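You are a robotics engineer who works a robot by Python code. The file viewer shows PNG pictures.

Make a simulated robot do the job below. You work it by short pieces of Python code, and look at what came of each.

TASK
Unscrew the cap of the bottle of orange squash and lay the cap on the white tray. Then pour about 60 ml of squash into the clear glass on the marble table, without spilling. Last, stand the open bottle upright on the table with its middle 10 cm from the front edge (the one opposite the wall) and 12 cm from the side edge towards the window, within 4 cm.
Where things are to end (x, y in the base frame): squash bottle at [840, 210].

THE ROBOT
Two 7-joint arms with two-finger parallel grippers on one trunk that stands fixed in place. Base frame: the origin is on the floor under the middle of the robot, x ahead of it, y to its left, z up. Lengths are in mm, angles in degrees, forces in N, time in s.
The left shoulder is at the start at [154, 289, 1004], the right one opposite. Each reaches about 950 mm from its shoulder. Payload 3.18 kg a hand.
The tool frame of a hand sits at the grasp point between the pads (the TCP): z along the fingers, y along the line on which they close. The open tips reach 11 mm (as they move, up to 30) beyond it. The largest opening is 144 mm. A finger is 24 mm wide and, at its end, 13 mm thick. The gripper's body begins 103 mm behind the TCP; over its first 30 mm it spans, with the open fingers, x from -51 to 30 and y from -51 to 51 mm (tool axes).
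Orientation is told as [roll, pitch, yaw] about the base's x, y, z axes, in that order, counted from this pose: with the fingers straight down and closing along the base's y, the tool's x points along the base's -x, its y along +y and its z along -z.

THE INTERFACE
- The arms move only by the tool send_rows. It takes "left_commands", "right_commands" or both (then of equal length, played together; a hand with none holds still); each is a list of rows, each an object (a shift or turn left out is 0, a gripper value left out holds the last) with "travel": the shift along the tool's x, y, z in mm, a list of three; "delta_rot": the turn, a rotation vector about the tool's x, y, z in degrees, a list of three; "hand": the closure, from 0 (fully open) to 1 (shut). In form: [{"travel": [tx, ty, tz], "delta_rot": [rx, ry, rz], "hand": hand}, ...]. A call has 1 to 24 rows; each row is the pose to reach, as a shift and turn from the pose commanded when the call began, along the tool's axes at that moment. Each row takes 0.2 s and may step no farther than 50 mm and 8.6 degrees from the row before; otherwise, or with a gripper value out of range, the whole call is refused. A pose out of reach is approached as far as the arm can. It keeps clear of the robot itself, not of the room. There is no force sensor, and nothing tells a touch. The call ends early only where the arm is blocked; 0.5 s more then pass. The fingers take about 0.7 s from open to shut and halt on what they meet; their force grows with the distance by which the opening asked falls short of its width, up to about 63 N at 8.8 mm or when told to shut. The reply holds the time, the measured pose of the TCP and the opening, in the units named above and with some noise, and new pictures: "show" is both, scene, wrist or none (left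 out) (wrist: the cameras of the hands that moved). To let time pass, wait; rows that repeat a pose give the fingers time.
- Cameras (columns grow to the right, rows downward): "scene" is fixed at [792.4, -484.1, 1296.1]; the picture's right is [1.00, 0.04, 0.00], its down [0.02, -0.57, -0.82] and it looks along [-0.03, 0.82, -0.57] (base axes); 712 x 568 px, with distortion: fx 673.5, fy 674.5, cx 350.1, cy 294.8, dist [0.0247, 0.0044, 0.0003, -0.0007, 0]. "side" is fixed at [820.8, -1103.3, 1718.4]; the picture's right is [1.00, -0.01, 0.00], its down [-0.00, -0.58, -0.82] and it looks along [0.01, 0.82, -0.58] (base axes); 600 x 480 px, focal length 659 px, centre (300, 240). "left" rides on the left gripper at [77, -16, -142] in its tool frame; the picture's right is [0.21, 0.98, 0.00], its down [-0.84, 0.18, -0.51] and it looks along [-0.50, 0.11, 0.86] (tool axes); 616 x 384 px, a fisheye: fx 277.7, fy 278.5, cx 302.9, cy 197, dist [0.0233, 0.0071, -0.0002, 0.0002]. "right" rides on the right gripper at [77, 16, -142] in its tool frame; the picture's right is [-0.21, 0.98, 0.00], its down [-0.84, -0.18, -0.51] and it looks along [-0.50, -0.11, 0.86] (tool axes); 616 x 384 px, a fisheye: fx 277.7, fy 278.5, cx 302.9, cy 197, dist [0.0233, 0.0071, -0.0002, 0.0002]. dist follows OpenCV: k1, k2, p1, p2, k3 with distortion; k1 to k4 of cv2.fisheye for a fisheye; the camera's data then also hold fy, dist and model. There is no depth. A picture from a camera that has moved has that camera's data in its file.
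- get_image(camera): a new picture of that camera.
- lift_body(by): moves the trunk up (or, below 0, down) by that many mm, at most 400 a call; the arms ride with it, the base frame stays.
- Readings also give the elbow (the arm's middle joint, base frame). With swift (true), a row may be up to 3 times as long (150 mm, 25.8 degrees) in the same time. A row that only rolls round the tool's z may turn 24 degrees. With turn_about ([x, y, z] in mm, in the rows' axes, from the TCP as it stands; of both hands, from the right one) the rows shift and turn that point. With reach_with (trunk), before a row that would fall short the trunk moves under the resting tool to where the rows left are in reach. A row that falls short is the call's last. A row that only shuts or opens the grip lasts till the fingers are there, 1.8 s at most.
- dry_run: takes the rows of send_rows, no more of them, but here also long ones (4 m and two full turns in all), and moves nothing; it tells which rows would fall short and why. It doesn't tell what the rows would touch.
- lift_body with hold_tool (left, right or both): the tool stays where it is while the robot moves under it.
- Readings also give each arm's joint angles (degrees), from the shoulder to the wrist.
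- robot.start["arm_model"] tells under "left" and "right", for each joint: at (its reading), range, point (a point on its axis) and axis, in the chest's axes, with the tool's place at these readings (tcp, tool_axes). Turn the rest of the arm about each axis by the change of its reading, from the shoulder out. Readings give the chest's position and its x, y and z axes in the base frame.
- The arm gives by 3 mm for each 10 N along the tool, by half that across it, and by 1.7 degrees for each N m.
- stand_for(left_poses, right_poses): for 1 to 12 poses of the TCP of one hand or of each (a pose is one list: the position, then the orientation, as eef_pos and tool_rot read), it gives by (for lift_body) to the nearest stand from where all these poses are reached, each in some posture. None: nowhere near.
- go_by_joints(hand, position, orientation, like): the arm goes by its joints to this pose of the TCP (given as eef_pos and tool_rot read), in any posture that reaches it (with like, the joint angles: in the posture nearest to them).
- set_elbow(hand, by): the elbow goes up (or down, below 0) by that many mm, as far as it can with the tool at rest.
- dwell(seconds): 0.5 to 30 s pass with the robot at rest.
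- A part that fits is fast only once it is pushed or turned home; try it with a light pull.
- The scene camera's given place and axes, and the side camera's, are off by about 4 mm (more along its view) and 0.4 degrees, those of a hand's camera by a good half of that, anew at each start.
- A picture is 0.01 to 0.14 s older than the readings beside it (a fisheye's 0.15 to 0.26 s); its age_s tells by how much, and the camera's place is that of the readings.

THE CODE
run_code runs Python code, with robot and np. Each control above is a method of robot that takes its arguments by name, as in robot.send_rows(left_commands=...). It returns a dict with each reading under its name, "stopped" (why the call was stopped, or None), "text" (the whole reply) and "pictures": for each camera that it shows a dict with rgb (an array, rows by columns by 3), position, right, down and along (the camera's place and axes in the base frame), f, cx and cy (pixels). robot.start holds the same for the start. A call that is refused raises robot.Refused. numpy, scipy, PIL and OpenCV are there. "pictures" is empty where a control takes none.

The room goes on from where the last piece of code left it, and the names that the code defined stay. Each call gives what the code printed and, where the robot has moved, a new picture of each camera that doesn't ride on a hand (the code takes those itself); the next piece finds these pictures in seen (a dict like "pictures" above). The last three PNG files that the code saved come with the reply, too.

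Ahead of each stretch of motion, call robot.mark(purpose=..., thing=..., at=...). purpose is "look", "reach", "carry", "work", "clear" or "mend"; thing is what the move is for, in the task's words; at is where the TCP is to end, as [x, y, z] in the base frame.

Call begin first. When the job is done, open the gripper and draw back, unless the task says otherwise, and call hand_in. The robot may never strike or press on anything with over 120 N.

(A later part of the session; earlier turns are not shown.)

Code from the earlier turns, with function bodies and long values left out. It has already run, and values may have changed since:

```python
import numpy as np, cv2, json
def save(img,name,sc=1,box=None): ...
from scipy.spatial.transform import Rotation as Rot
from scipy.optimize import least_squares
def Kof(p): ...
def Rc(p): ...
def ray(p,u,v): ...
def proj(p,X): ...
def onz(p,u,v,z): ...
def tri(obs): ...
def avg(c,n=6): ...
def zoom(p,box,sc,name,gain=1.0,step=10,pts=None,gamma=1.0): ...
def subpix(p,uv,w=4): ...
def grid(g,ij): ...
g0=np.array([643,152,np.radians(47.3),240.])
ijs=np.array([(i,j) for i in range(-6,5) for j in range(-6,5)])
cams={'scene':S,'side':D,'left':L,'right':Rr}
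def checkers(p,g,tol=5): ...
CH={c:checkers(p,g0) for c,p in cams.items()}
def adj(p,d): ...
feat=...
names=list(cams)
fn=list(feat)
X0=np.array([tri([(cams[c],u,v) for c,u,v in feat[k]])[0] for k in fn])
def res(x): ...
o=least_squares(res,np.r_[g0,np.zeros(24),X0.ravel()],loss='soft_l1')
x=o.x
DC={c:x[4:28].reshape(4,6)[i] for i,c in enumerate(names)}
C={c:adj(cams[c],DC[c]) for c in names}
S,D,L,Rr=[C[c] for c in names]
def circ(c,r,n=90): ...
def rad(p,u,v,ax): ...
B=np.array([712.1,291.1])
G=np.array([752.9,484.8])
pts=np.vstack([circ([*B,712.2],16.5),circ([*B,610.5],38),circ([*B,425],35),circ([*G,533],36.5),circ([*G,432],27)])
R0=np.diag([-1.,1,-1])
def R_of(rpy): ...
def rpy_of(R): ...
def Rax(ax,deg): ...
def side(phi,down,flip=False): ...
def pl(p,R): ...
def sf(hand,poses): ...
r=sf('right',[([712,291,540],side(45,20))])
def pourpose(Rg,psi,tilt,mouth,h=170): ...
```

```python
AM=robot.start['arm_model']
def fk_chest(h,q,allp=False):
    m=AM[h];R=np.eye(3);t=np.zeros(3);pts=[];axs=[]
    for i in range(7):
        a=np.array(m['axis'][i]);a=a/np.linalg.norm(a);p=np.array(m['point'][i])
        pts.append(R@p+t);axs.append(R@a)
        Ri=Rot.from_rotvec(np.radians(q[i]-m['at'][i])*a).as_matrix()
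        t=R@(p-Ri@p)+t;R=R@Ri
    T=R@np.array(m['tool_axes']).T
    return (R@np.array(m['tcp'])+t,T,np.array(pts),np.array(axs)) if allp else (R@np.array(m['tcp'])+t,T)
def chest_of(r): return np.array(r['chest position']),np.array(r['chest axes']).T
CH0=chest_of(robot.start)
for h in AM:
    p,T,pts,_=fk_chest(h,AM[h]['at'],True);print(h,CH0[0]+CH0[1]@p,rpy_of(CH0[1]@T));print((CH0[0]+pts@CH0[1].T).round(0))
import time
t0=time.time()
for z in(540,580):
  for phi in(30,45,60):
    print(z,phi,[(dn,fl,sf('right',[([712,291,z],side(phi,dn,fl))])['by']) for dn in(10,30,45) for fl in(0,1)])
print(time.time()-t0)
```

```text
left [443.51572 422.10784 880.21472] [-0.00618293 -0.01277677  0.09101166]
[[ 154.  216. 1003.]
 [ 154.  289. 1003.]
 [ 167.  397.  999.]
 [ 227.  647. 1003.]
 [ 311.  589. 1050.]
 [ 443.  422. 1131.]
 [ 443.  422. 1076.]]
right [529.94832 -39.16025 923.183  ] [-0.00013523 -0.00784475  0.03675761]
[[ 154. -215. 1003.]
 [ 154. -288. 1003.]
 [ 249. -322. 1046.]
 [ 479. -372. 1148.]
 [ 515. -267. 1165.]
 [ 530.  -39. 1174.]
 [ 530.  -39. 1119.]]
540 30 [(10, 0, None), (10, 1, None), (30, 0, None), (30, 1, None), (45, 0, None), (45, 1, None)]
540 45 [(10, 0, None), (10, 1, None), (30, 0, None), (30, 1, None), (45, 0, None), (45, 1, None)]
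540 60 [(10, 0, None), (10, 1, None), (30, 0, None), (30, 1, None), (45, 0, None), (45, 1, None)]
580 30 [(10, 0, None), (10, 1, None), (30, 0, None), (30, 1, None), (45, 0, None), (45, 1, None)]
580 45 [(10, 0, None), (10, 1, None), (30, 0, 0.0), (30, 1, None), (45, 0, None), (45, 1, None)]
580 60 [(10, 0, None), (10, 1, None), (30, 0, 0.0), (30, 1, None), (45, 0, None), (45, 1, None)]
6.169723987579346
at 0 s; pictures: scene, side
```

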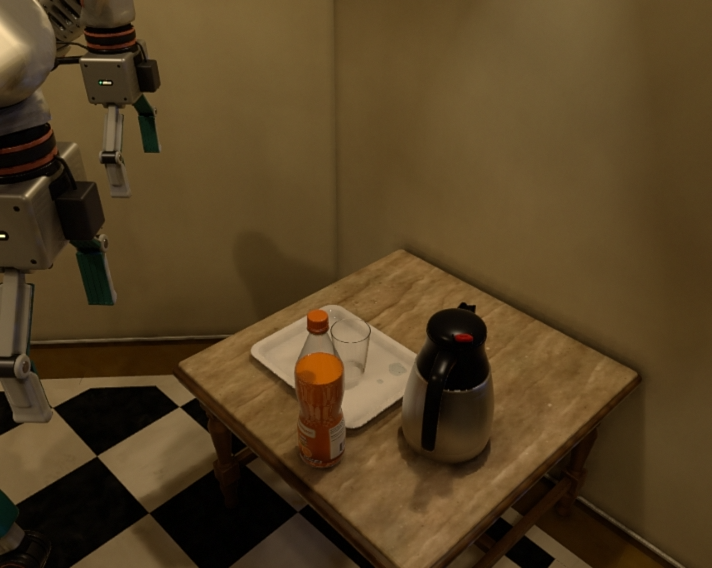

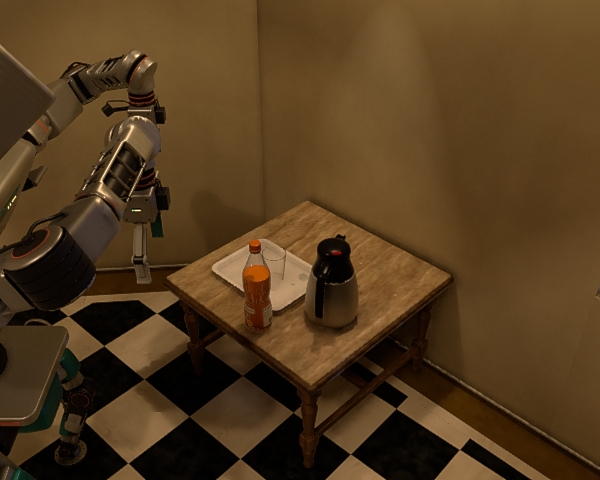

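```python
def ik(h,p,R,q0,ch=None,iters=80,lim=0.0):
    ch=ch or CH0;pc=ch[1].T@(np.array(p,float)-ch[0]);Rc_=ch[1].T@R
    q=np.array(q0,float);rg=np.array(AM[h]['range'])
    for it in range(iters):
        t,T,pts,axs=fk_chest(h,q,True)
        e=np.r_[pc-t,200*Rot.from_matrix(Rc_@T.T).as_rotvec()]
        if np.linalg.norm(e)<.3:break
        J=np.vstack([np.cross(axs,t-pts).T,200*axs.T])
        n=np.linalg.norm(e);e2=e*min(1,80/n)
        act=np.ones(7,bool)
        for k in range(3):
            Ja=J*act
            dq=np.degrees(Ja.T@np.linalg.solve(Ja@Ja.T+np.eye(6)*(15**2),e2))
            bad=((q+dq<rg[:,0]+lim)&(dq<0))|((q+dq>rg[:,1]-lim)&(dq>0))
            if not bad.any():break
            act&=~bad
        q=np.clip(q+dq,rg[:,0]+lim,rg[:,1]-lim)
    return q,float(np.linalg.norm(e))
for dn in(0,30,60,90):
    row=[]
    u=np.array([np.cos(np.radians(dn)),0,-np.sin(np.radians(dn))])
    for d in(920,940,960,980,1000,1020,1040,1060):
        row.append((d,sf('left',[(np.array([154,289,1003])+d*u,side(0,dn))])['by']))
    print(dn,row)
```

```text
code7:11: UserWarning: Gimbal lock detected. Setting third angle to zero since it is not possible to uniquely determine all angles.
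  r=robot.stand_for(**{hand+'_poses':[pl(p,R) for p,R in poses]})
0 [(920, None), (940, None), (960, None), (980, None), (1000, None), (1020, None), (1040, None), (1060, None)]
30 [(920, None), (940, None), (960, None), (980, None), (1000, None), (1020, None), (1040, None), (1060, None)]
60 [(920, None), (940, None), (960, None), (980, None), (1000, None), (1020, None), (1040, None), (1060, None)]
90 [(920, None), (940, None), (960, None), (980, None), (1000, None), (1020, None), (1040, None), (1060, None)]
at 0 s; pictures: scene, side
```

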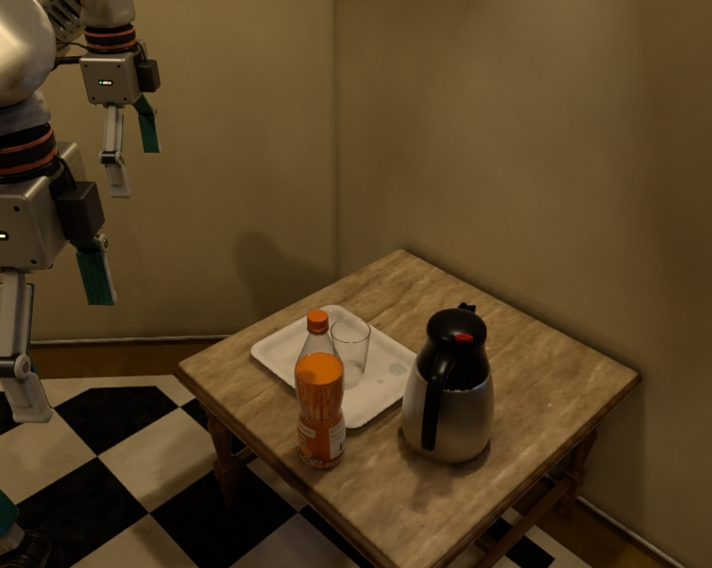

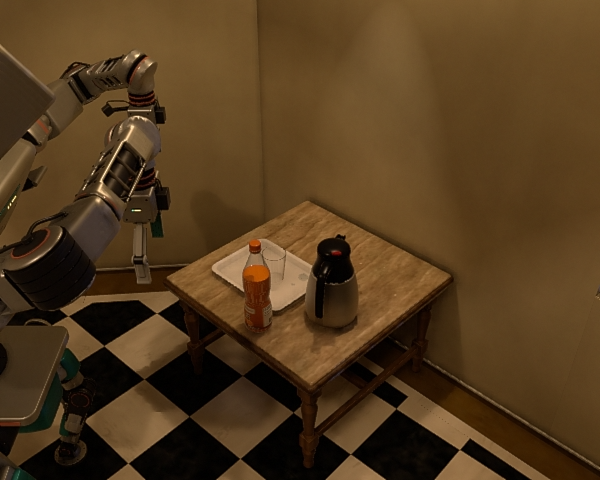

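```python
import warnings;warnings.filterwarnings('ignore')
rng=np.random.default_rng(0)
def ikall(h,p,R,n=12,ch=None):
    rg=np.array(AM[h]['range']);out=[]
    for i in range(n):
        q0=AM[h]['at'] if i==0 else rng.uniform(rg[:,0],rg[:,1])
        q,e=ik(h,p,R,q0,ch);out.append((round(e,1),q.round(0)))
    return sorted(out,key=lambda a:a[0])
for dn in(10,40,70):
    row=[]
    u=np.array([np.cos(np.radians(dn)),0,-np.sin(np.radians(dn))])
    for d in(820,860,880,900,910,920,950,980):
        p=np.array([154,289,1003])+d*u
        row.append((d,sf('left',[(p,side(0,dn))])['by'],ikall('left',p,side(0,dn),4)[0][0]))
    print(dn,row)
print(ikall('right',[712,291,540],side(45,20))[:4])
print(ikall('right',[712,291,560],side(45,30))[:4])
```

```text
10 [(820, 0.0, 0.0), (860, 0.0, 0.1), (880, 0.0, 0.0), (900, 0.0, 0.0), (910, 0.0, 0.1), (920, None, 0.0), (950, None, 0.1), (980, None, 28.9)]
40 [(820, 0.0, 0.0), (860, 0.0, 0.0), (880, 0.0, 0.0), (900, 0.0, 0.1), (910, 0.0, 0.0), (920, None, 0.0), (950, None, 0.1), (980, None, 27.3)]
70 [(820, 0.0, 0.0), (860, 0.0, 0.0), (880, 0.0, 0.1), (900, 0.0, 0.0), (910, 0.0, 0.0), (920, None, 0.0), (950, None, 0.1), (980, None, 26.9)]
[(0.1, array([  86.,  -21., -115.,   38.,  -27.,  -29.,  129.])), (18.0, array([  62.,  -21.,  -49.,   40., -160.,    6.,  170.])), (25.2, array([  68.,  -19.,  -61.,   38., -163.,    5., -171.])), (26.9, array([  70.,  -19.,  -64.,   36., -161.,    3., -168.]))]
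[(0.0, array([ 73., -19., -70.,  47.,   8., -31.,  47.])), (0.1, array([ 65., -23., -53.,  47.,   6., -30.,  27.])), (0.1, array([ 65., -23., -52.,  47.,   6., -30.,  27.])), (0.1, array([  99.,  -22., -126.,   47.,   12.,  -29.,  112.]))]
at 0 s; pictures: scene, side
```

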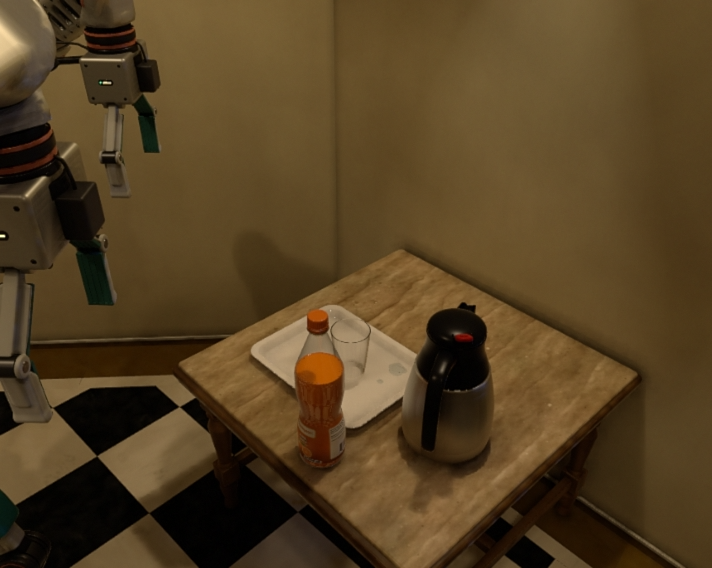

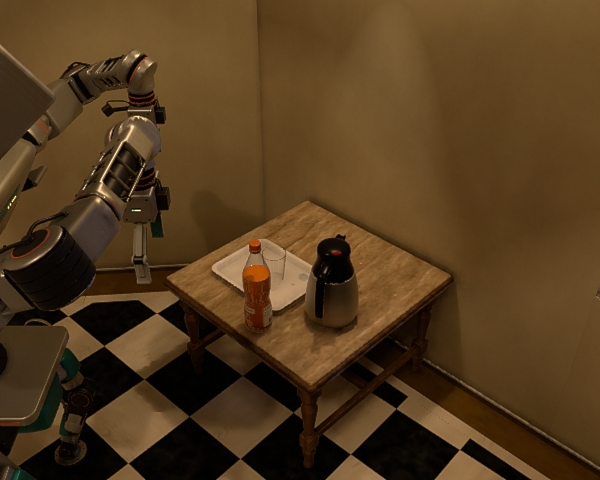

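```python
for dn in(-50,):
    row=[]
    u=np.array([np.cos(np.radians(dn)),0,-np.sin(np.radians(dn))])
    for d in(900,920,940,960,980,1000):
        p=np.array([154,289,1003])+d*u
        row.append((d,sf('left',[(p,side(0,dn))])['by']))
    print(dn,row)
cmd={h:[np.array(robot.start[h+'_eef_pos']),R_of(robot.start[h+'_tool_rot'])] for h in('left','right')}
def row(h,p,R,g=None):
    p0,Q=cmd[h]
    d={'travel':[float(v) for v in Q.T@(np.array(p)-p0)],'delta_rot':[float(v) for v in np.degrees(Rot.from_matrix(Q.T@R).as_rotvec())]}
    if g is not None:d['hand']=float(g)
    return d
def dry(h,poses):
    return robot.dry_run(**{h+'_commands':[row(h,*q) for q in poses]})
for z,dn in[(540,20),(540,30),(560,30),(500,30)]:
    R=side(48,dn);p=np.array([712,291,z])
    r=dry('right',[(p-120*R[:,2],R),(p,R)]);print(z,dn,r['text'])
print(r.keys())
```

```text
-50 [(900, 200.0), (920, 200.0), (940, 200.0), (960, 200.0), (980, 200.0), (1000, None)]
540 20 right hand would fall short: row 1, 2 (row 1: the arm would meet the robot's body; short by 155.0 mm and 30.0 degrees; the last pose is in reach with the trunk moved by -50.0 mm; with reach_with the robot looks for a place from which the rows are in reach)
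540 30 right hand would fall short: row 1, 2 (row 1: joint 5 at its end (1 is at the shoulder); short by 101.0 mm and 18.0 degrees; the last pose is in reach with the trunk moved by -50.0 mm; with reach_with the robot looks for a place from which the rows are in reach)
560 30 right hand would fall short: row 1, 2 (row 1: joint 5 at its end (1 is at the shoulder); short by 90.0 mm and 16.0 degrees; the last pose is in reach with the trunk moved by -50.0 mm; with reach_with the robot looks for a place from which the rows are in reach)
500 30 right hand would fall short: row 1, 2 (row 1: joint 5 at its end (1 is at the shoulder); short by 119.0 mm and 20.0 degrees; the last pose is in reach with the trunk moved by -50.0 mm; with reach_with the robot looks for a place from which the rows are in reach)
dict_keys(['stopped', 'text', 'right hand would fall short', 'pictures'])
at 0 s; pictures: scene, side
```

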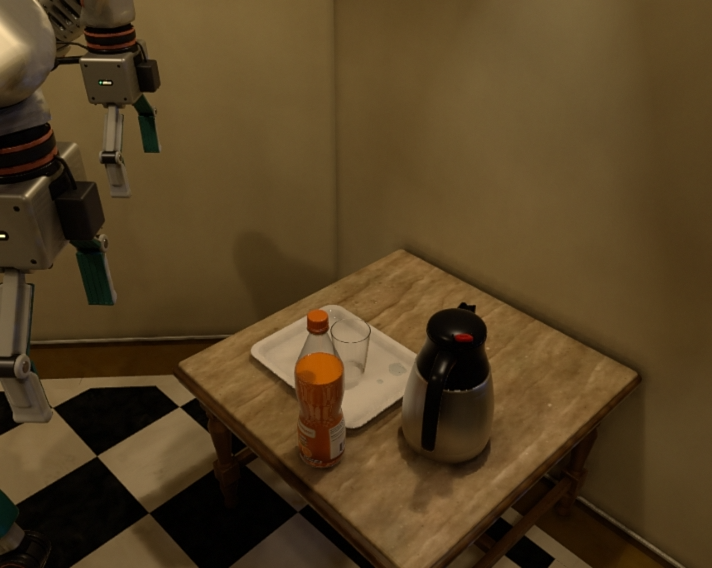

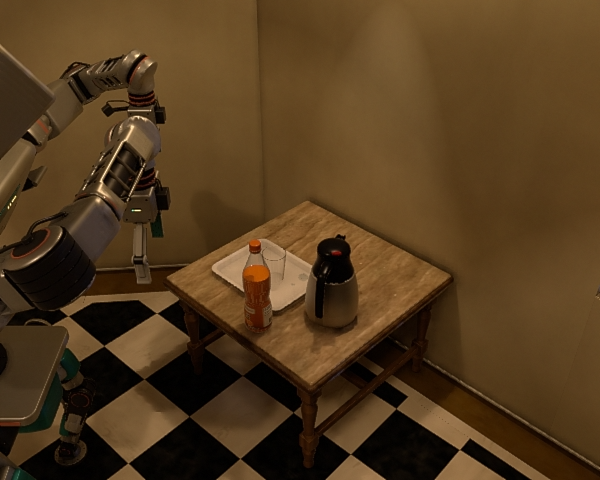

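```python
robot.mark(purpose='reach',thing='bottle of orange squash',at=[712,291,535])
r=robot.lift_body(by=-90)
print(r['text'])
```

```text
time: 2.0
left_eef_pos: [442.7, 420.6, 770.1]
left_tool_rot: [-0.2, 4.6, 0.0]
left_gripper_width: 143.9
left_joint angles: [124.5, 88.9, -52.0, 137.4, 164.4, -139.1, 105.2]
left_elbow: [238.1, 653.0, 919.7]
right_eef_pos: [529.4, -40.2, 834.0]
right_tool_rot: [0.1, 0.0, 0.0]
right_gripper_width: 144.1
right_joint angles: [163.9, 18.9, -86.3, 111.6, -100.8, 112.1, -122.6]
right_elbow: [524.6, -378.3, 1062.6]
trunk travel left (down, up): [-3.0, 366.0]
chest position: [188.5, 0.3, 926.4]
chest axes: [[0.651, 0.0, -0.7591], [0.0, 1.0, 0.0], [0.7591, 0.0, 0.651]]
at 2 s; pictures: scene, side
```

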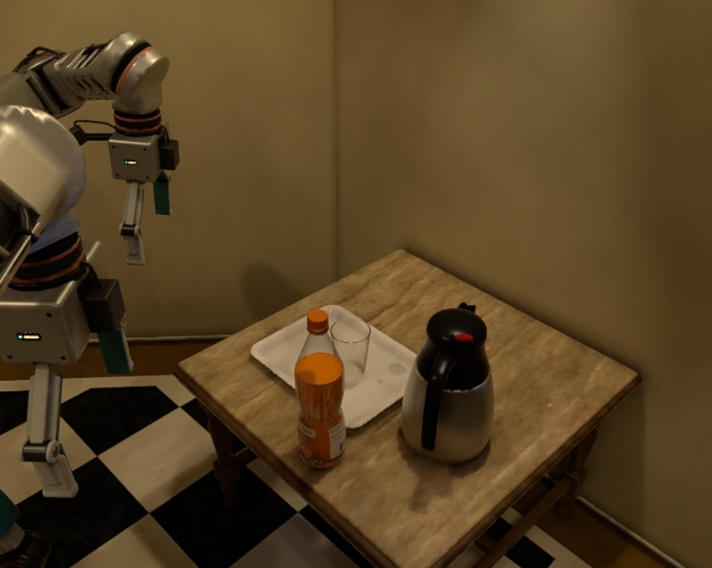

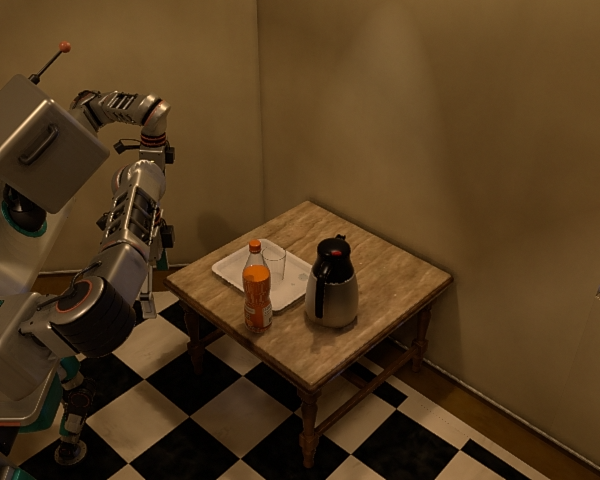

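```python
last=r
def sync(r,hs=('left','right')):
    for h in hs: cmd[h]=[np.array(r[h+'_eef_pos']),R_of(r[h+'_tool_rot'])]
sync(r);CH0=chest_of(r)
Q={h:np.array(r[h+'_joint angles']) for h in('left','right')}
L2=avg('left');R2=avg('right')
zoom(L2,(0,0,616,384),2,'l.png',1.3,40,pts=proj(L2,pts if False else np.vstack([circ([*B,712.2],15.3),circ([*G,533],36.5)])))
zoom(R2,(0,0,616,384),2,'r.png',1.3,40,pts=proj(R2,np.vstack([circ([*B,712.2],15.3),circ([*G,533],36.5)])))
for phi in(35,48,60):
  for dn in(10,20,30):
    R=side(phi,dn);p=np.array([712,291,532]);a=side(phi,0)[:,2]
    r=dry('right',[(p-130*a+[0,0,40],R),(p,R)]);print(phi,dn,r['text'][:230])
    print('   ',[(e,q.tolist()) for e,q in ikall('right',p,R,6)[:3]])
```

```text
35 10 right hand would fall short: row 1, 2 (row 1: the arm would meet the robot's body; short by 153.0 mm and 35.0 degrees; no clear posture reaches the last pose from here; it does with the tool turned by [-5.0, 10.0, 10.0] degrees ab
    [(0.1, [77.0, -17.0, -69.0, 62.0, 116.0, 39.0, -112.0]), (104.8, [137.0, -22.0, -123.0, 67.0, -156.0, 43.0, -96.0]), (121.1, [126.0, -10.0, -141.0, 67.0, -42.0, -56.0, -166.0])]
35 20 right hand would fall short: row 1, 2 (row 1: the arm would meet the robot's body; short by 130.0 mm and 27.0 degrees; no clear posture reaches the last pose from here; it does with the tool turned by [-9.0, 12.0, 0.0] degrees abo
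    [(0.0, [75.0, -19.0, -61.0, 67.0, -22.0, -44.0, 61.0]), (0.2, [87.0, -15.0, -77.0, 67.0, 139.0, 52.0, -126.0]), (91.9, [115.0, -13.0, -96.0, 58.0, -151.0, 33.0, -138.0])]
35 30 right hand would fall short: row 1, 2 (row 1: the arm would meet the robot's body; short by 104.0 mm and 19.0 degrees; another posture of the arm reaches the last pose; with reach_with the robot looks for a place from which the ro
    [(0.0, [99.0, -15.0, -86.0, 67.0, 12.0, -61.0, 84.0]), (0.1, [77.0, -22.0, -57.0, 67.0, -5.0, -55.0, 51.0]), (51.4, [137.0, -19.0, -128.0, 72.0, -160.0, 42.0, -86.0])]
48 10 right hand would fall short: row 1, 2 (row 1: joint 5 at its end (1 is at the shoulder); short by 148.0 mm and 37.0 degrees; another posture of the arm reaches the last pose; with reach_with the robot looks for a place from which 
    [(0.0, [68.0, -19.0, -47.0, 65.0, -4.0, -13.0, 12.0]), (0.0, [68.0, -18.0, -48.0, 65.0, -6.0, -14.0, 15.0]), (6.3, [65.0, -21.0, -41.0, 65.0, -164.0, 12.0, 153.0])]
48 20 right hand would fall short: row 1, 2 (row 1: joint 5 at its end (1 is at the shoulder); short by 120.0 mm and 27.0 degrees; another posture of the arm reaches the last pose; with reach_with the robot looks for a place from which 
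    [(0.0, [70.0, -20.0, -47.0, 69.0, 6.0, -32.0, 13.0]), (0.0, [73.0, -17.0, -52.0, 69.0, 3.0, -32.0, 22.0]), (0.0, [100.0, -8.0, -91.0, 69.0, 155.0, 39.0, -116.0])]
48 30 right hand would fall short: row 1, 2 (row 1: the arm would meet the robot's body; short by 85.0 mm and 18.0 degrees; another posture of the arm reaches the last pose; with reach_with the robot looks for a place from which the row
    [(0.0, [72.0, -23.0, -45.0, 70.0, 12.0, -49.0, 15.0]), (30.4, [137.0, -22.0, -128.0, 65.0, -156.0, 32.0, -94.0]), (38.3, [86.0, -13.0, -58.0, 65.0, -163.0, 40.0, 171.0])]
60 10 right hand would fall short: row 1, 2 (row 1: joint 5 at its end (1 is at the shoulder); short by 149.0 mm and 40.0 degrees; another posture of the arm reaches the last pose; with reach_with the robot looks for a place from which 
    [(0.0, [84.0, -8.0, -66.0, 63.0, -163.0, 7.0, -172.0]), (0.1, [90.0, -6.0, -76.0, 63.0, -29.0, -8.0, 72.0]), (0.2, [116.0, -10.0, -120.0, 63.0, -44.0, -35.0, 149.0])]
60 20 right hand would fall short: row 1, 2 (row 1: joint 5 at its end (1 is at the shoulder); short by 120.0 mm and 30.0 degrees; another posture of the arm reaches the last pose; with reach_with the robot looks for a place from which 
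    [(5.7, [91.0, -7.0, -72.0, 66.0, -161.0, 22.0, -171.0]), (8.6, [92.0, -7.0, -73.0, 66.0, -158.0, 21.0, -172.0]), (169.3, [110.0, -22.0, 146.0, 18.0, 105.0, 85.0, 26.0])]
60 30 right hand would fall short: row 1, 2 (row 1: joint 5 at its end (1 is at the shoulder); short by 78.0 mm and 18.0 degrees; another posture of the arm reaches the last pose; with reach_with the robot looks for a place from which t
    [(0.0, [109.0, -7.0, -93.0, 68.0, -164.0, 31.0, -144.0]), (0.0, [109.0, -7.0, -93.0, 68.0, -164.0, 30.0, -143.0]), (229.9, [105.0, -9.0, -93.0, 8.0, -159.0, -80.0, -91.0])]
at 2 s; pictures: scene, side, l.png, r.png
```

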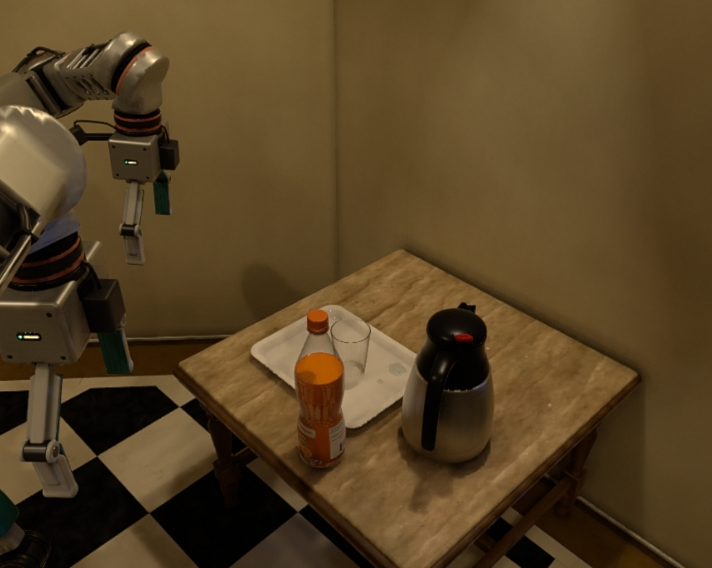

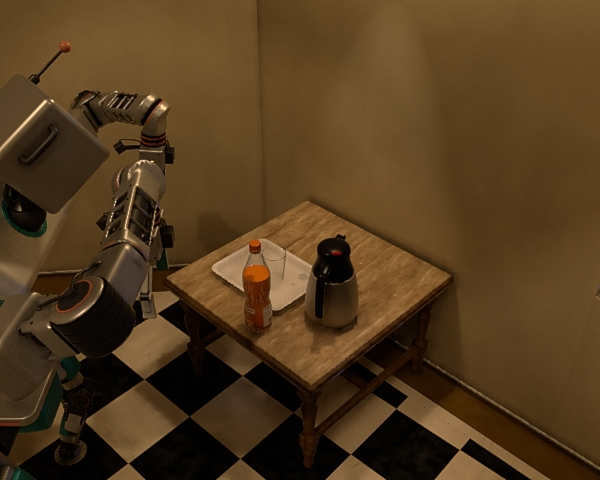

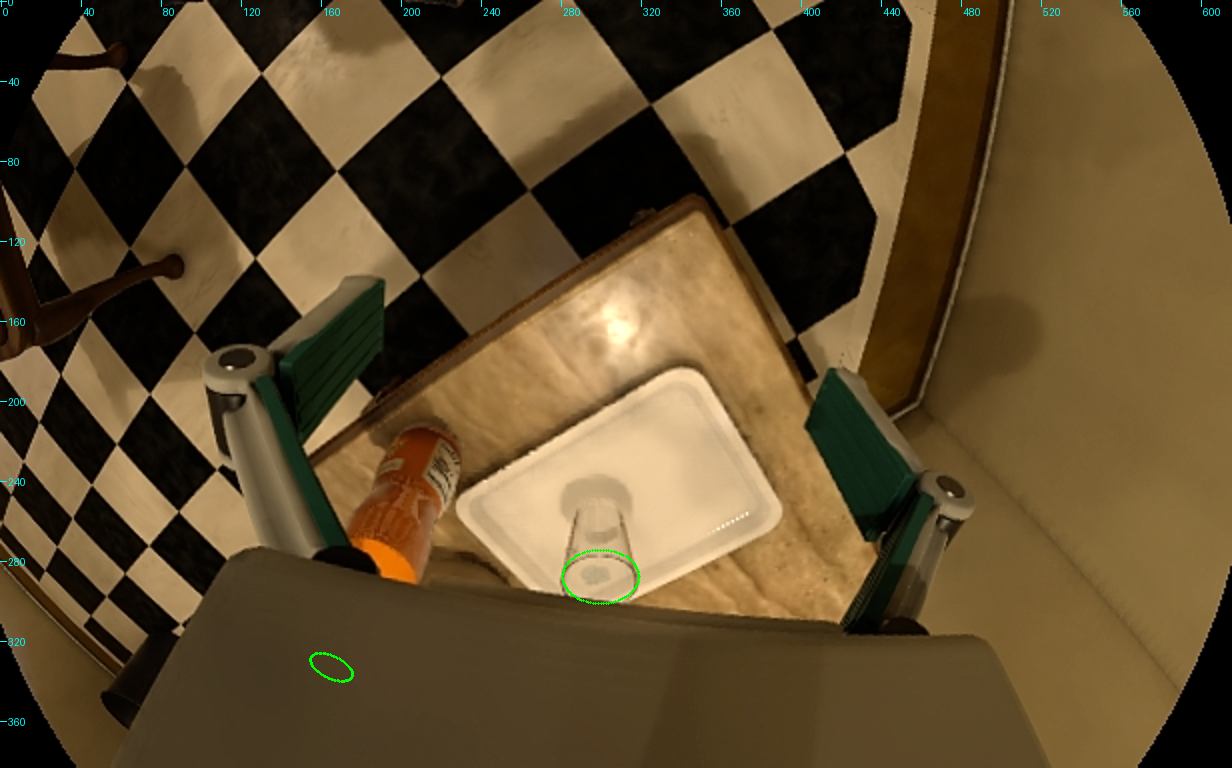

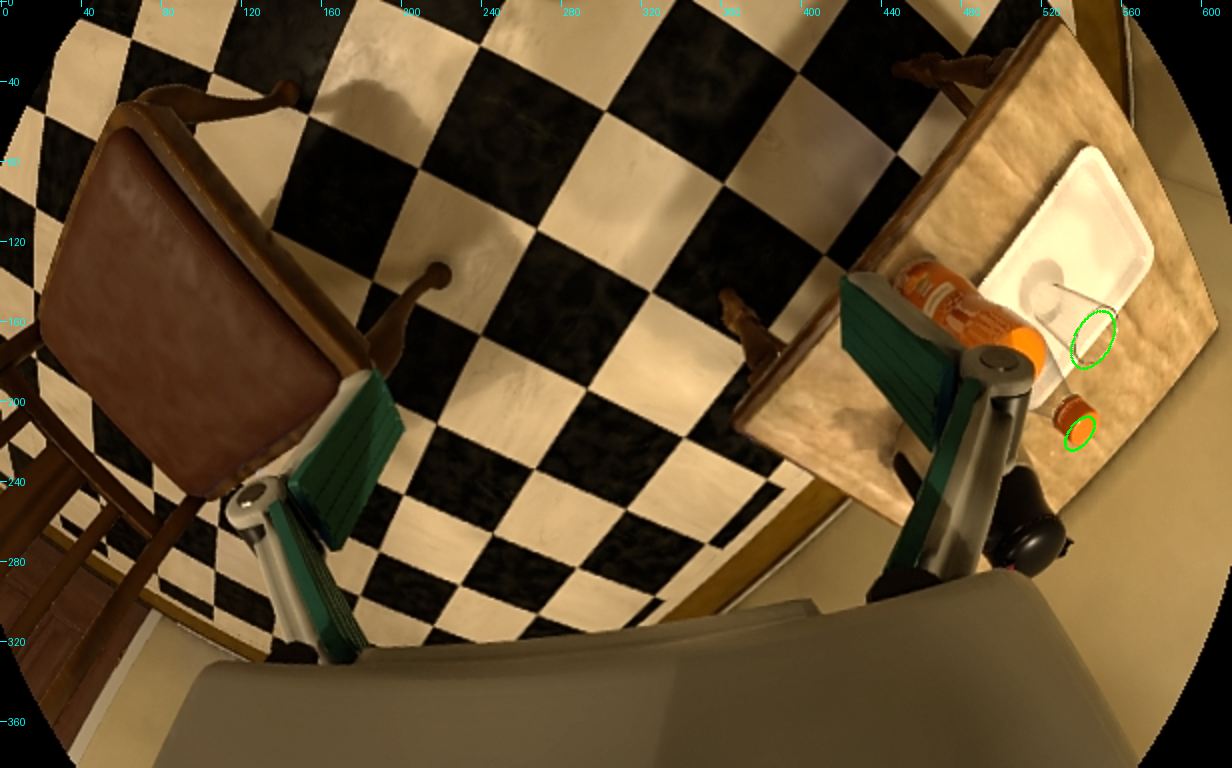

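```python
for phi in(65,75,85,95):
  for dn in(15,25,35):
    R=side(phi,dn);p=np.array([712,291,532]);a=side(phi,0)[:,2]
    r=dry('right',[(p-120*a+[0,0,50],R),(p,R)]);print(phi,dn,r['text'][:130])
    q,e=ik('right',p,R,[110,0,-90,60,-140,50,-140]);print('    ',q.round(0),round(e,1))
for yaw in(-150,-120,-90,-60,0,60,90):
    R=R_of([0,0,yaw])
    r=dry('left',[([712,291,770],R),([712,291,705],R)]);print(yaw,r['text'][:200])
    q,e=ik('left',[712,291,705],R,Q['left']);print('    ',q.round(0),round(e,1))
```

```text
65 15 right hand would fall short: row 1, 2 (row 1: joint 5 at its end (1 is at the shoulder); short by 128.0 mm and 34.0 degrees; anoth
     [  96.   -5.  -80.   64. -160.    9. -158.] 0.1
65 25 right hand would fall short: row 1, 2 (row 1: joint 5 at its end (1 is at the shoulder); short by 84.0 mm and 20.0 degrees; anothe
     [ 109.   -5.  -94.   66. -161.   19. -143.] 0.1
65 35 every row is in reach
     [ 115.   -8.  -98.   65. -142.   28. -157.] 0.2
75 15 every row is in reach
     [ 111.   -6. -103.   56. -142.  -11. -144.] 0.1
75 25 right hand would fall short: row 2 (row 2: the arm would meet the robot's body; short by 17.0 mm and 0.0 degrees; another posture 
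     [ 123.   -9. -117.   60. -114.   -5. -157.] 0.2
75 35 right hand would fall short: row 2 (row 2: the arm would meet the robot's body; short by 39.0 mm and 0.0 degrees; another posture 
     [ 132.  -14. -125.   61.  -90.    3. -171.] 4.7
85 15 right hand would fall short: row 2 (row 2: the arm would meet the robot's body; short by 53.0 mm and 0.0 degrees; another posture 
     [ 125.  -17. -138.   44. -106.  -40. -132.] 0.2
85 25 right hand would fall short: row 2 (row 2: the arm would meet the robot's body; short by 83.0 mm and 0.0 degrees; another posture 
     [ 133.  -20. -144.   49. -108.  -32. -125.] 0.1
85 35 right hand would fall short: row 1, 2 (row 1: joint 7 at its end (1 is at the shoulder); short by 43.0 mm and 11.0 degrees; anothe
     [ 136.  -21. -141.   50. -138.  -24. -100.] 0.2
95 15 right hand would fall short: row 1, 2 (row 1: joint 7 at its end (1 is at the shoulder); short by 95.0 mm and 29.0 degrees; no cle
     [ 112.  -23. -117.   14. -152.  -61.  -98.] 1.1
95 25 right hand would fall short: row 1, 2 (row 1: joint 7 at its end (1 is at the shoulder); short by 100.0 mm and 29.0 degrees; no cl
     [ 124.  -21. -135.   29. -142.  -48.  -97.] 0.1
95 35 right hand would fall short: row 1, 2 (row 1: joint 7 at its end (1 is at the shoulder); short by 107.0 mm and 31.0 degrees; no cl
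     [ 129.  -23. -137.   33. -154.  -44.  -84.] 0.1
-150 every row is in reach
     [ 116.   38.  -49.   97.  144. -160.  -31.] 0.0
-120 every row is in reach
     [ 116.   38.  -49.   97.  144. -160.   -1.] 0.0
-90 every row is in reach
     [ 116.   38.  -49.   97.  144. -160.   29.] 0.0
-60 every row is in reach
     [ 116.   38.  -49.   97.  143. -159.   58.] 0.1
0 every row is in reach
     [ 120.   41.  -55.   97.  138. -149.  110.] 0.2
60 every row is in reach
     [ 127.   44.  -66.   97.  134. -136.  161.] 0.0
90 every row is in reach
     [ 156.   45. -106.   97.  133. -102.  171.] 0.0
at 2 s; pictures: scene, side
```

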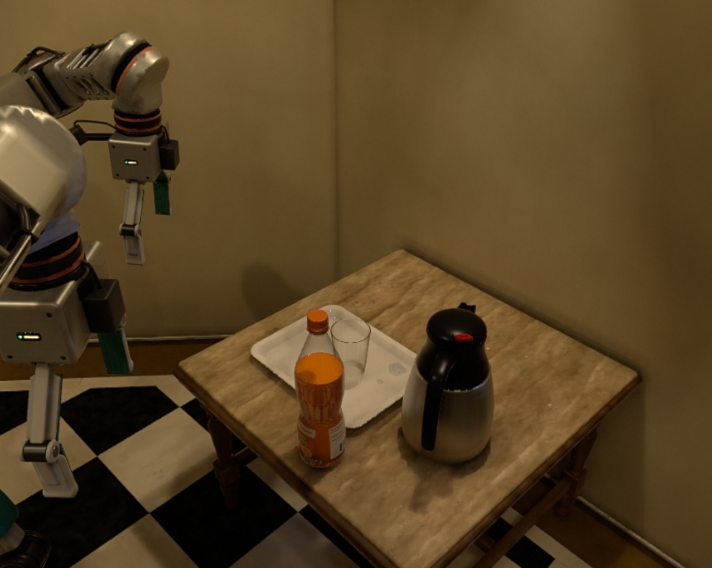

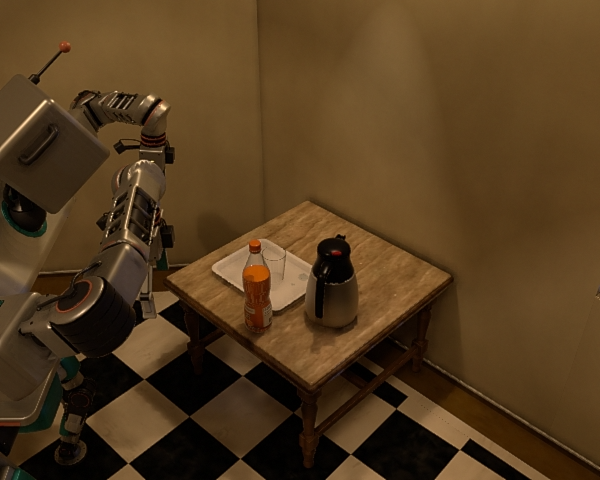

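```python
for phi,dn in[(58,35),(62,35),(65,32),(68,30),(70,28),(68,35),(60,40),(65,40),(55,45)]:
    R=side(phi,dn);p=np.array([712,291,532]);a=side(phi,0)[:,2]
    r=dry('right',[(p-125*a+[0,0,70],R),(p-60*a+[0,0,25],R),(p+8*a,R),(p-125*a+[0,0,70],R),(p-250*a+[0,0,150],R)]);print(phi,dn,r['text'][:150])
def dryroll(h,pre,p,y0,y1):
    # rows relative to start, in steps of <=90 deg
    poses=list(pre)
    n=int(np.ceil(abs(y1-y0)/60))
    for y in np.linspace(y0,y1,n+1)[1:]: poses.append((p,R_of([0,0,y])))
    return dry(h,poses)['text']
pre=[([500,390,785],R_of([0,0,-70])),([570,360,790],R_of([0,0,-140])),([640,325,790],R_of([0,0,-210])),([712,291,775],R_of([0,0,-275])),([712,291,726],R_of([0,0,-275]))]
print(dryroll('left',pre,[712,291,728],-275,50))
print(dryroll('left',pre,[712,291,728],-275,85))
```

```text
58 35 right hand would fall short: row 1, 2, 3, 4, 5 (row 1: joint 5 at its end (1 is at the shoulder); short by 33.0 mm and 8.0 degrees; another posture of
62 35 every row is in reach
65 32 every row is in reach
68 30 every row is in reach
70 28 every row is in reach
68 35 every row is in reach
60 40 every row is in reach
65 40 every row is in reach
55 45 every row is in reach
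left hand would fall short: row 3, 4, 6, 7 (row 3: joint 1, 7 at its end (1 is at the shoulder); short by 17.0 mm and 66.0 degrees; another posture of the arm reaches the last pose; with reach_with the robot looks for a place from which the rows are in reach)
left hand would fall short: row 3, 4, 6, 7 (row 3: joint 1, 7 at its end (1 is at the shoulder); short by 17.0 mm and 66.0 degrees; another posture of the arm reaches the last pose; with reach_with the robot looks for a place from which the rows are in reach)
at 2 s; pictures: scene, side
```

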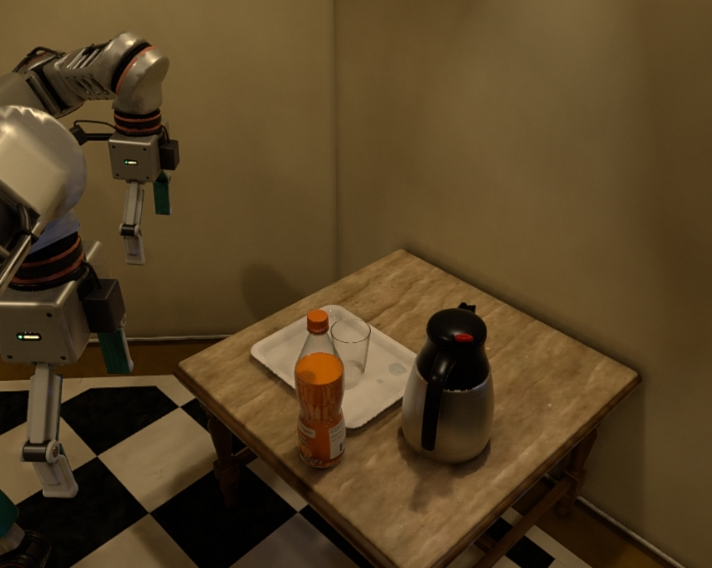

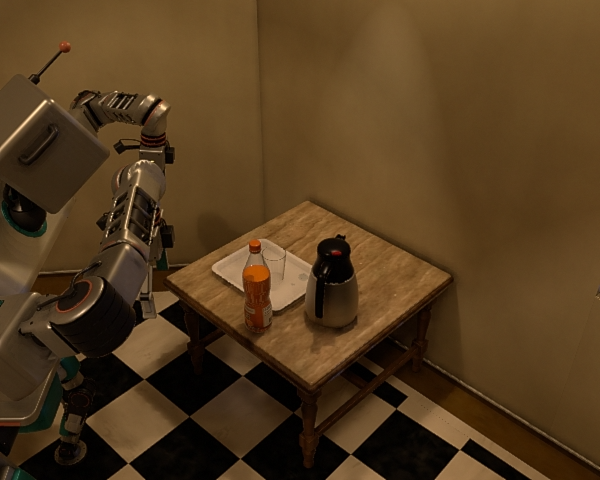

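```python
from scipy.spatial.transform import Slerp
from scipy.interpolate import PchipInterpolator,CubicSpline
def rows_of(h,poses):
    out=[];prev=np.zeros(3)
    for q in poses:
        d=row(h,*q);v=np.array(d['delta_rot']);n=np.linalg.norm(v)
        if n>1e-6:
            c=[v/n*(n+360*k) for k in(-2,-1,0,1)];v=min(c,key=lambda w:np.linalg.norm(w-prev))
        d['delta_rot']=[float(a) for a in v];prev=v;out.append(d)
    return out
def dry(h,poses): return robot.dry_run(**{h+'_commands':rows_of(h,poses)})
def ease(n,a=.25):
    t=np.linspace(0,1,2001);v=np.minimum(1,np.minimum(t,1-t)/a+.15);s=np.cumsum(v);s=(s-s[0])/(s[-1]-s[0])
    return np.interp(np.arange(1,n+1)/n,t,s)
def ang(A,B_): return np.degrees(np.linalg.norm(Rot.from_matrix(A.T@B_).as_rotvec()))
def path(start,way,n,a=.25,w=4.):
    ps=[np.array(start[0],float)]+[np.array(q[0],float) for q in way];Rs=[start[1]]+[q[1] for q in way]
    s=np.r_[0,np.cumsum([max(np.linalg.norm(ps[i+1]-ps[i]),w*ang(Rs[i],Rs[i+1]),1e-3) for i in range(len(way))])];s/=s[-1]
    f=PchipInterpolator(s,np.array(ps));g=Slerp(s,Rot.from_matrix(np.array(Rs)))
    return [(f(t),g(min(t,1)).as_matrix()) for t in ease(n,a)]
def steps(h,poses):
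    pr=[cmd[h]]+list(poses)
    return round(max(np.linalg.norm(pr[i+1][0]-pr[i][0]) for i in range(len(poses))),1),round(max(ang(pr[i][1],pr[i+1][1]) for i in range(len(poses))),1)
def send(show=None,quiet=False,**kw):
    global last
    extra={k:kw.pop(k) for k in list(kw) if k not in('left','right')}
    args={h+'_commands':rows_of(h,ps) for h,ps in kw.items()}
    if show:args['show']=show
    r=robot.send_rows(**args,**extra);last=r
    for h,ps in kw.items():
        if r['stopped'] or 'short' in r['text']: sync(r,[h])
        else: cmd[h]=[np.array(ps[-1][0],float),ps[-1][1]]
    if not quiet:
        if r['stopped'] or 'short' in r['text']: print('!!',r['text'])
        for h in kw: rep(r,h)
    return r
def rep(r,h):
    print(h,'t',r['time'],'pos',r[h+'_eef_pos'],'err',(np.array(r[h+'_eef_pos'])-cmd[h][0]).round(1),'rot',r[h+'_tool_rot'],'rerr',np.degrees(Rot.from_matrix(R_of(r[h+'_tool_rot'])@cmd[h][1].T).as_rotvec()).round(1),'w',r[h+'_gripper_width'],'q',r[h+'_joint angles'])
RH=side(66,34);aH=side(66,0)[:,2];pH=np.array([712,291,530.])
N=16
pr=path(cmd['right'],[(pH-125*aH+[0,0,72],RH)],N)
print(steps('right',pr),dry('right',pr+[(pH,RH)])['text'])
e=ease(N);p0=cmd['left'][0];p1=np.array([712,291,785.])
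yaws=np.r_[-6,-6-264*ease(N-1,.15)]
plft=[(p0+(p1-p0)*t+[0,0,15*np.sin(np.pi*t)],R_of([0,0,y]),.52*t) for t,y in zip(e,yaws)]
print(steps('left',plft),dry('left',plft+[([712,291,726],R_of([0,0,y])) for y in(-270,-200,-120,-40,20,50)])['text'])
```

```text
(np.float64(26.2), np.float64(6.4)) every row is in reach
(np.float64(23.1), np.float64(19.7)) every row is in reach
at 2 s; pictures: scene, side
```

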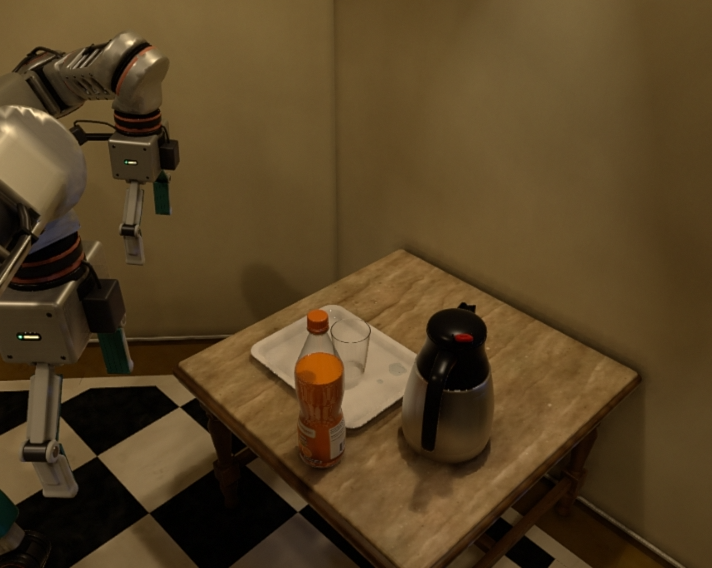

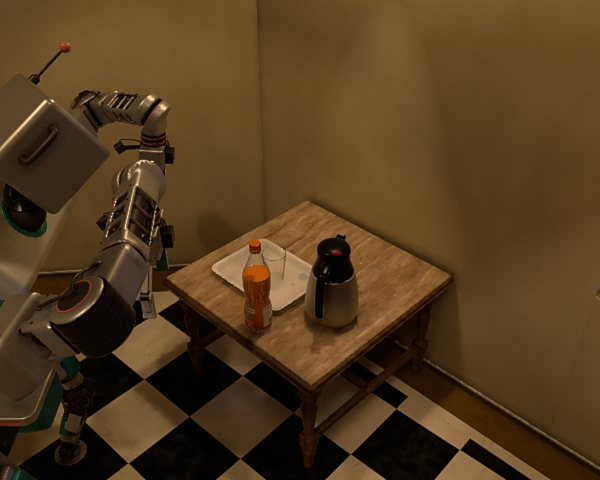

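```python
robot.mark(purpose='reach',thing='bottle of orange squash and its cap',at=[712,291,530])
try:
    r=send(left=plft,right=pr)
    L3=avg('left');R3=avg('right')
    pts=np.vstack([circ([*B,712.2],15.3),circ([*B,610.5],37.5),circ([*G,533],36.5)])
    zoom(L3,(0,0,616,384),2,'l.png',1.3,40,pts=proj(L3,pts))
    zoom(R3,(0,0,616,384),2,'r.png',1.3,40,pts=proj(R3,pts))
    print(r['chest position'])
except robot.Refused as ex: print('refused',ex)
```

```text
refused row 3 steps farther than a row can; nothing moved
at 2 s; pictures: scene, side
```

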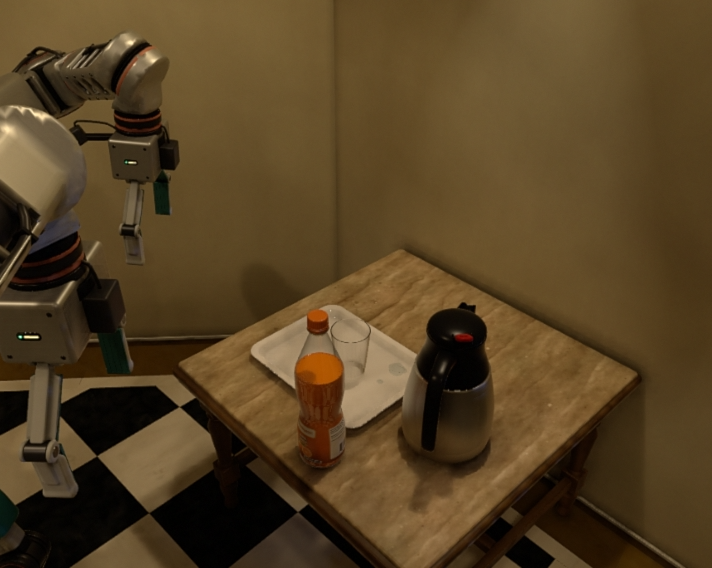

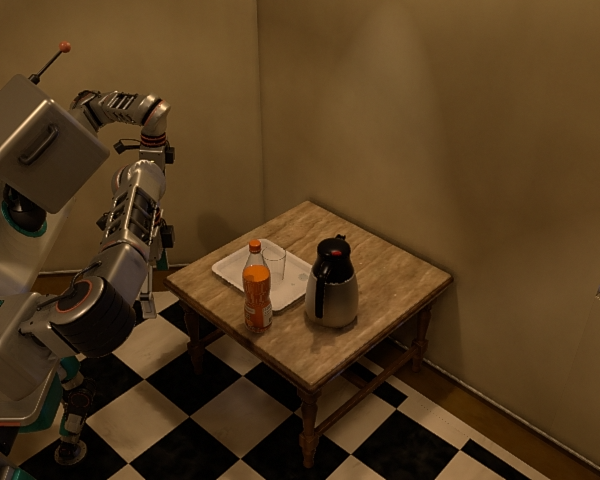

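```python
N=23
pr=path(cmd['right'],[(pH-125*aH+[0,0,72],RH)],N)
e=ease(N);p0=cmd['left'][0];p1=np.array([712,291,790.])
yaws=-180*ease(N,.06)
plft=[(p0+(p1-p0)*t+[0,0,15*np.sin(np.pi*t)],R_of([0,4.6*(1-t),0])@Rax([0,0,-1],y),.52*t) for t,y in zip(e,yaws)]
print(steps('left',plft),steps('right',pr),rpy_of(plft[5][1]))
d=robot.dry_run(left_commands=rows_of('left',plft),right_commands=rows_of('right',pr));print(d['text'])
if 'every row' in d['text']:
    robot.mark(purpose='reach',thing='bottle of orange squash and its cap',at=[712,291,530])
    r=send(left=plft,right=pr)
    L3=avg('left');R3=avg('right')
    pts=np.vstack([circ([*B,712.2],15.3),circ([*B,610.5],37.5),circ([*G,533],36.5)])
    zoom(L3,(0,0,616,384),2,'l.png',1.3,40,pts=proj(L3,pts))
    zoom(R3,(0,0,616,384),2,'r.png',1.3,40,pts=proj(R3,pts))
    print(r['chest position'])
```

```text
(np.float64(16.2), np.float64(8.2)) (np.float64(18.2), np.float64(4.5)) [ -2.57858306   2.57184678 -45.10390872]
every row is in reach
left t 7.3 pos [712.9, 293.1, 789.5] err [ 0.9  2.1 -0.5] rot [0.0, 0.1, -180.0] rerr [ 0.  -0.1 -0. ] w 70.5 q [141.3, 43.4, -72.8, 93.2, 146.3, -139.4, -76.0]
right t 7.3 pos [661.0, 176.0, 600.4] err [-0.2 -0.8 -1.6] rot [-0.1, -55.8, 66.1] rerr [-0.2  0.   0. ] w 143.6 q [120.8, 13.7, -97.0, 100.7, -155.8, 40.0, -146.0]
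[188.6, 1.0, 927.3]
at 7 s; pictures: scene, side, l.png, r.png
```

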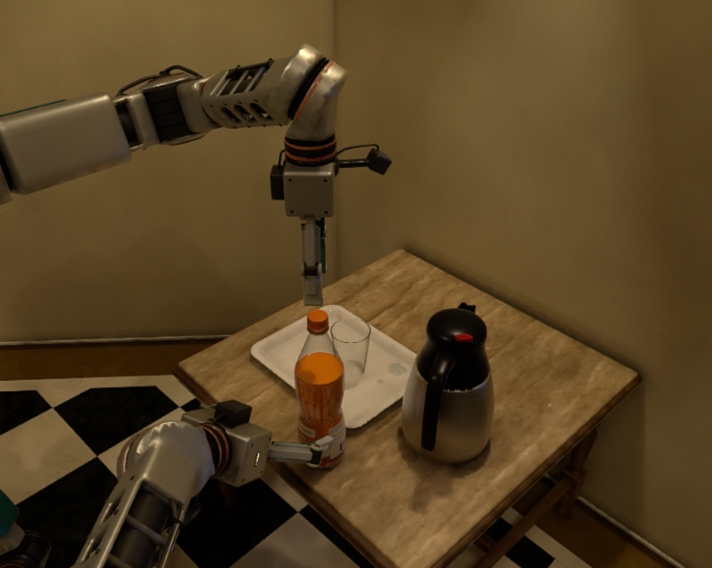

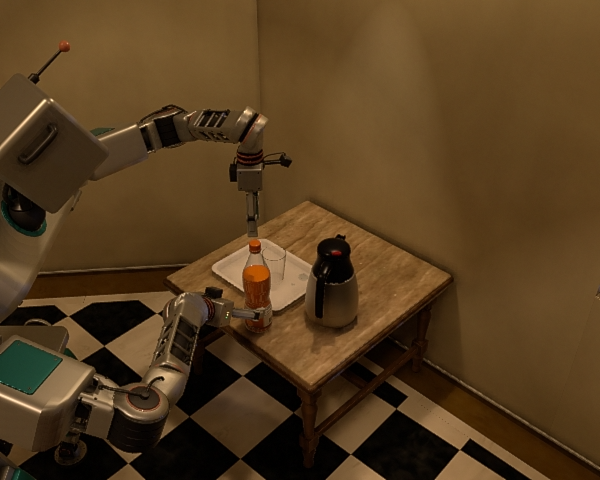

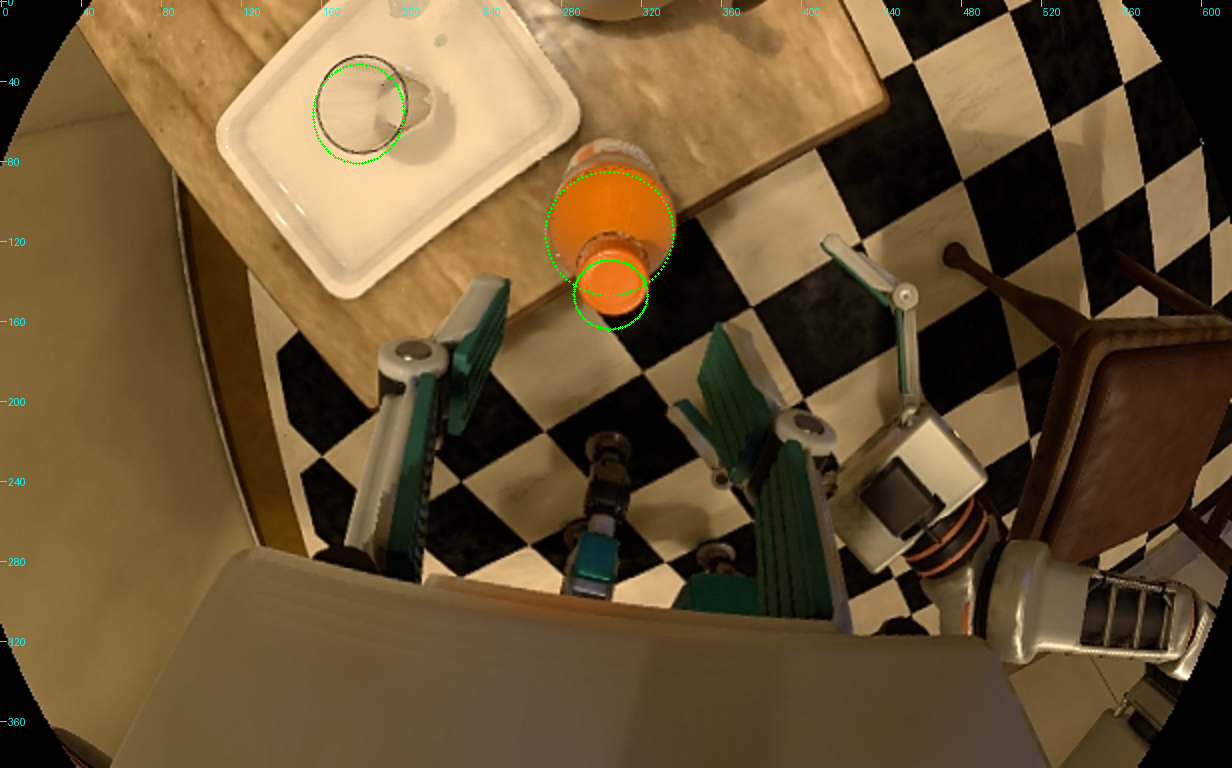

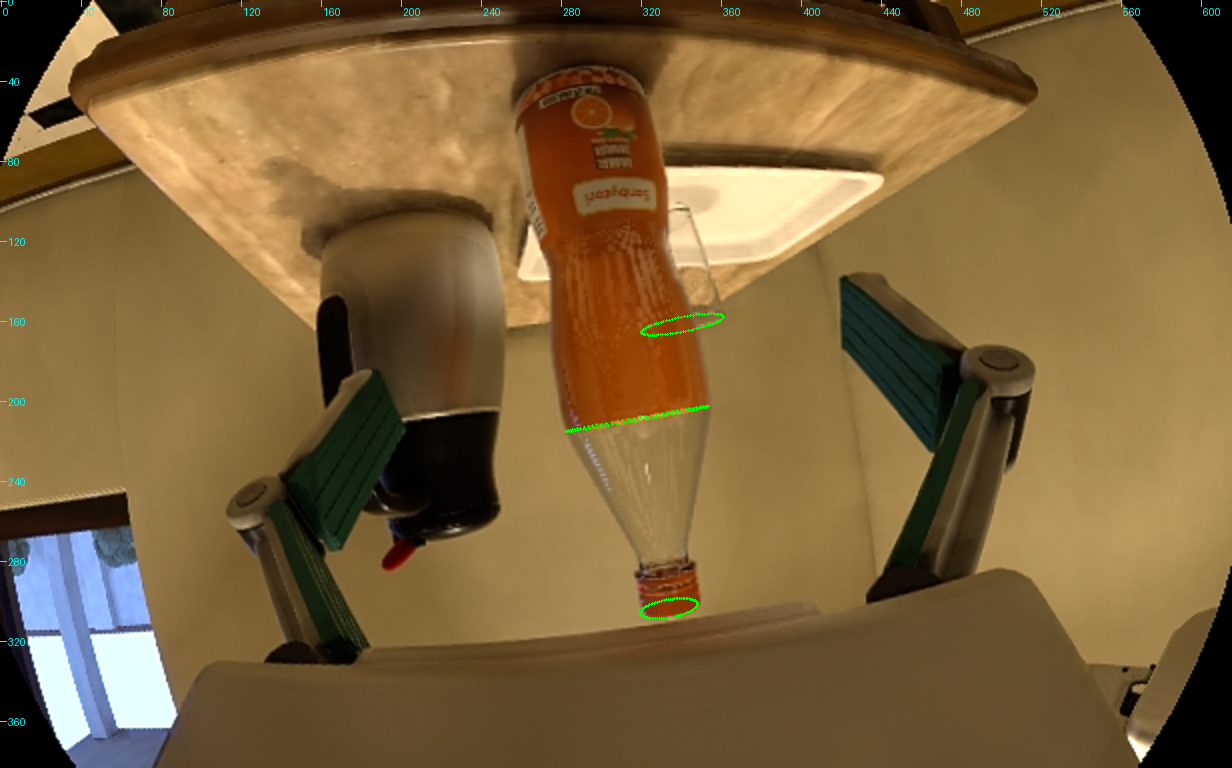

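```python
zoom(L3,(270,60,345,170),9,'l.png',1.0,10)
zoom(L3,(140,0,240,100),9,'l2.png',1.1,10)
zoom(R3,(290,240,380,325),10,'r.png',1.6,10)
```

```text
at 7 s; pictures: l.png, l2.png, r.png
```

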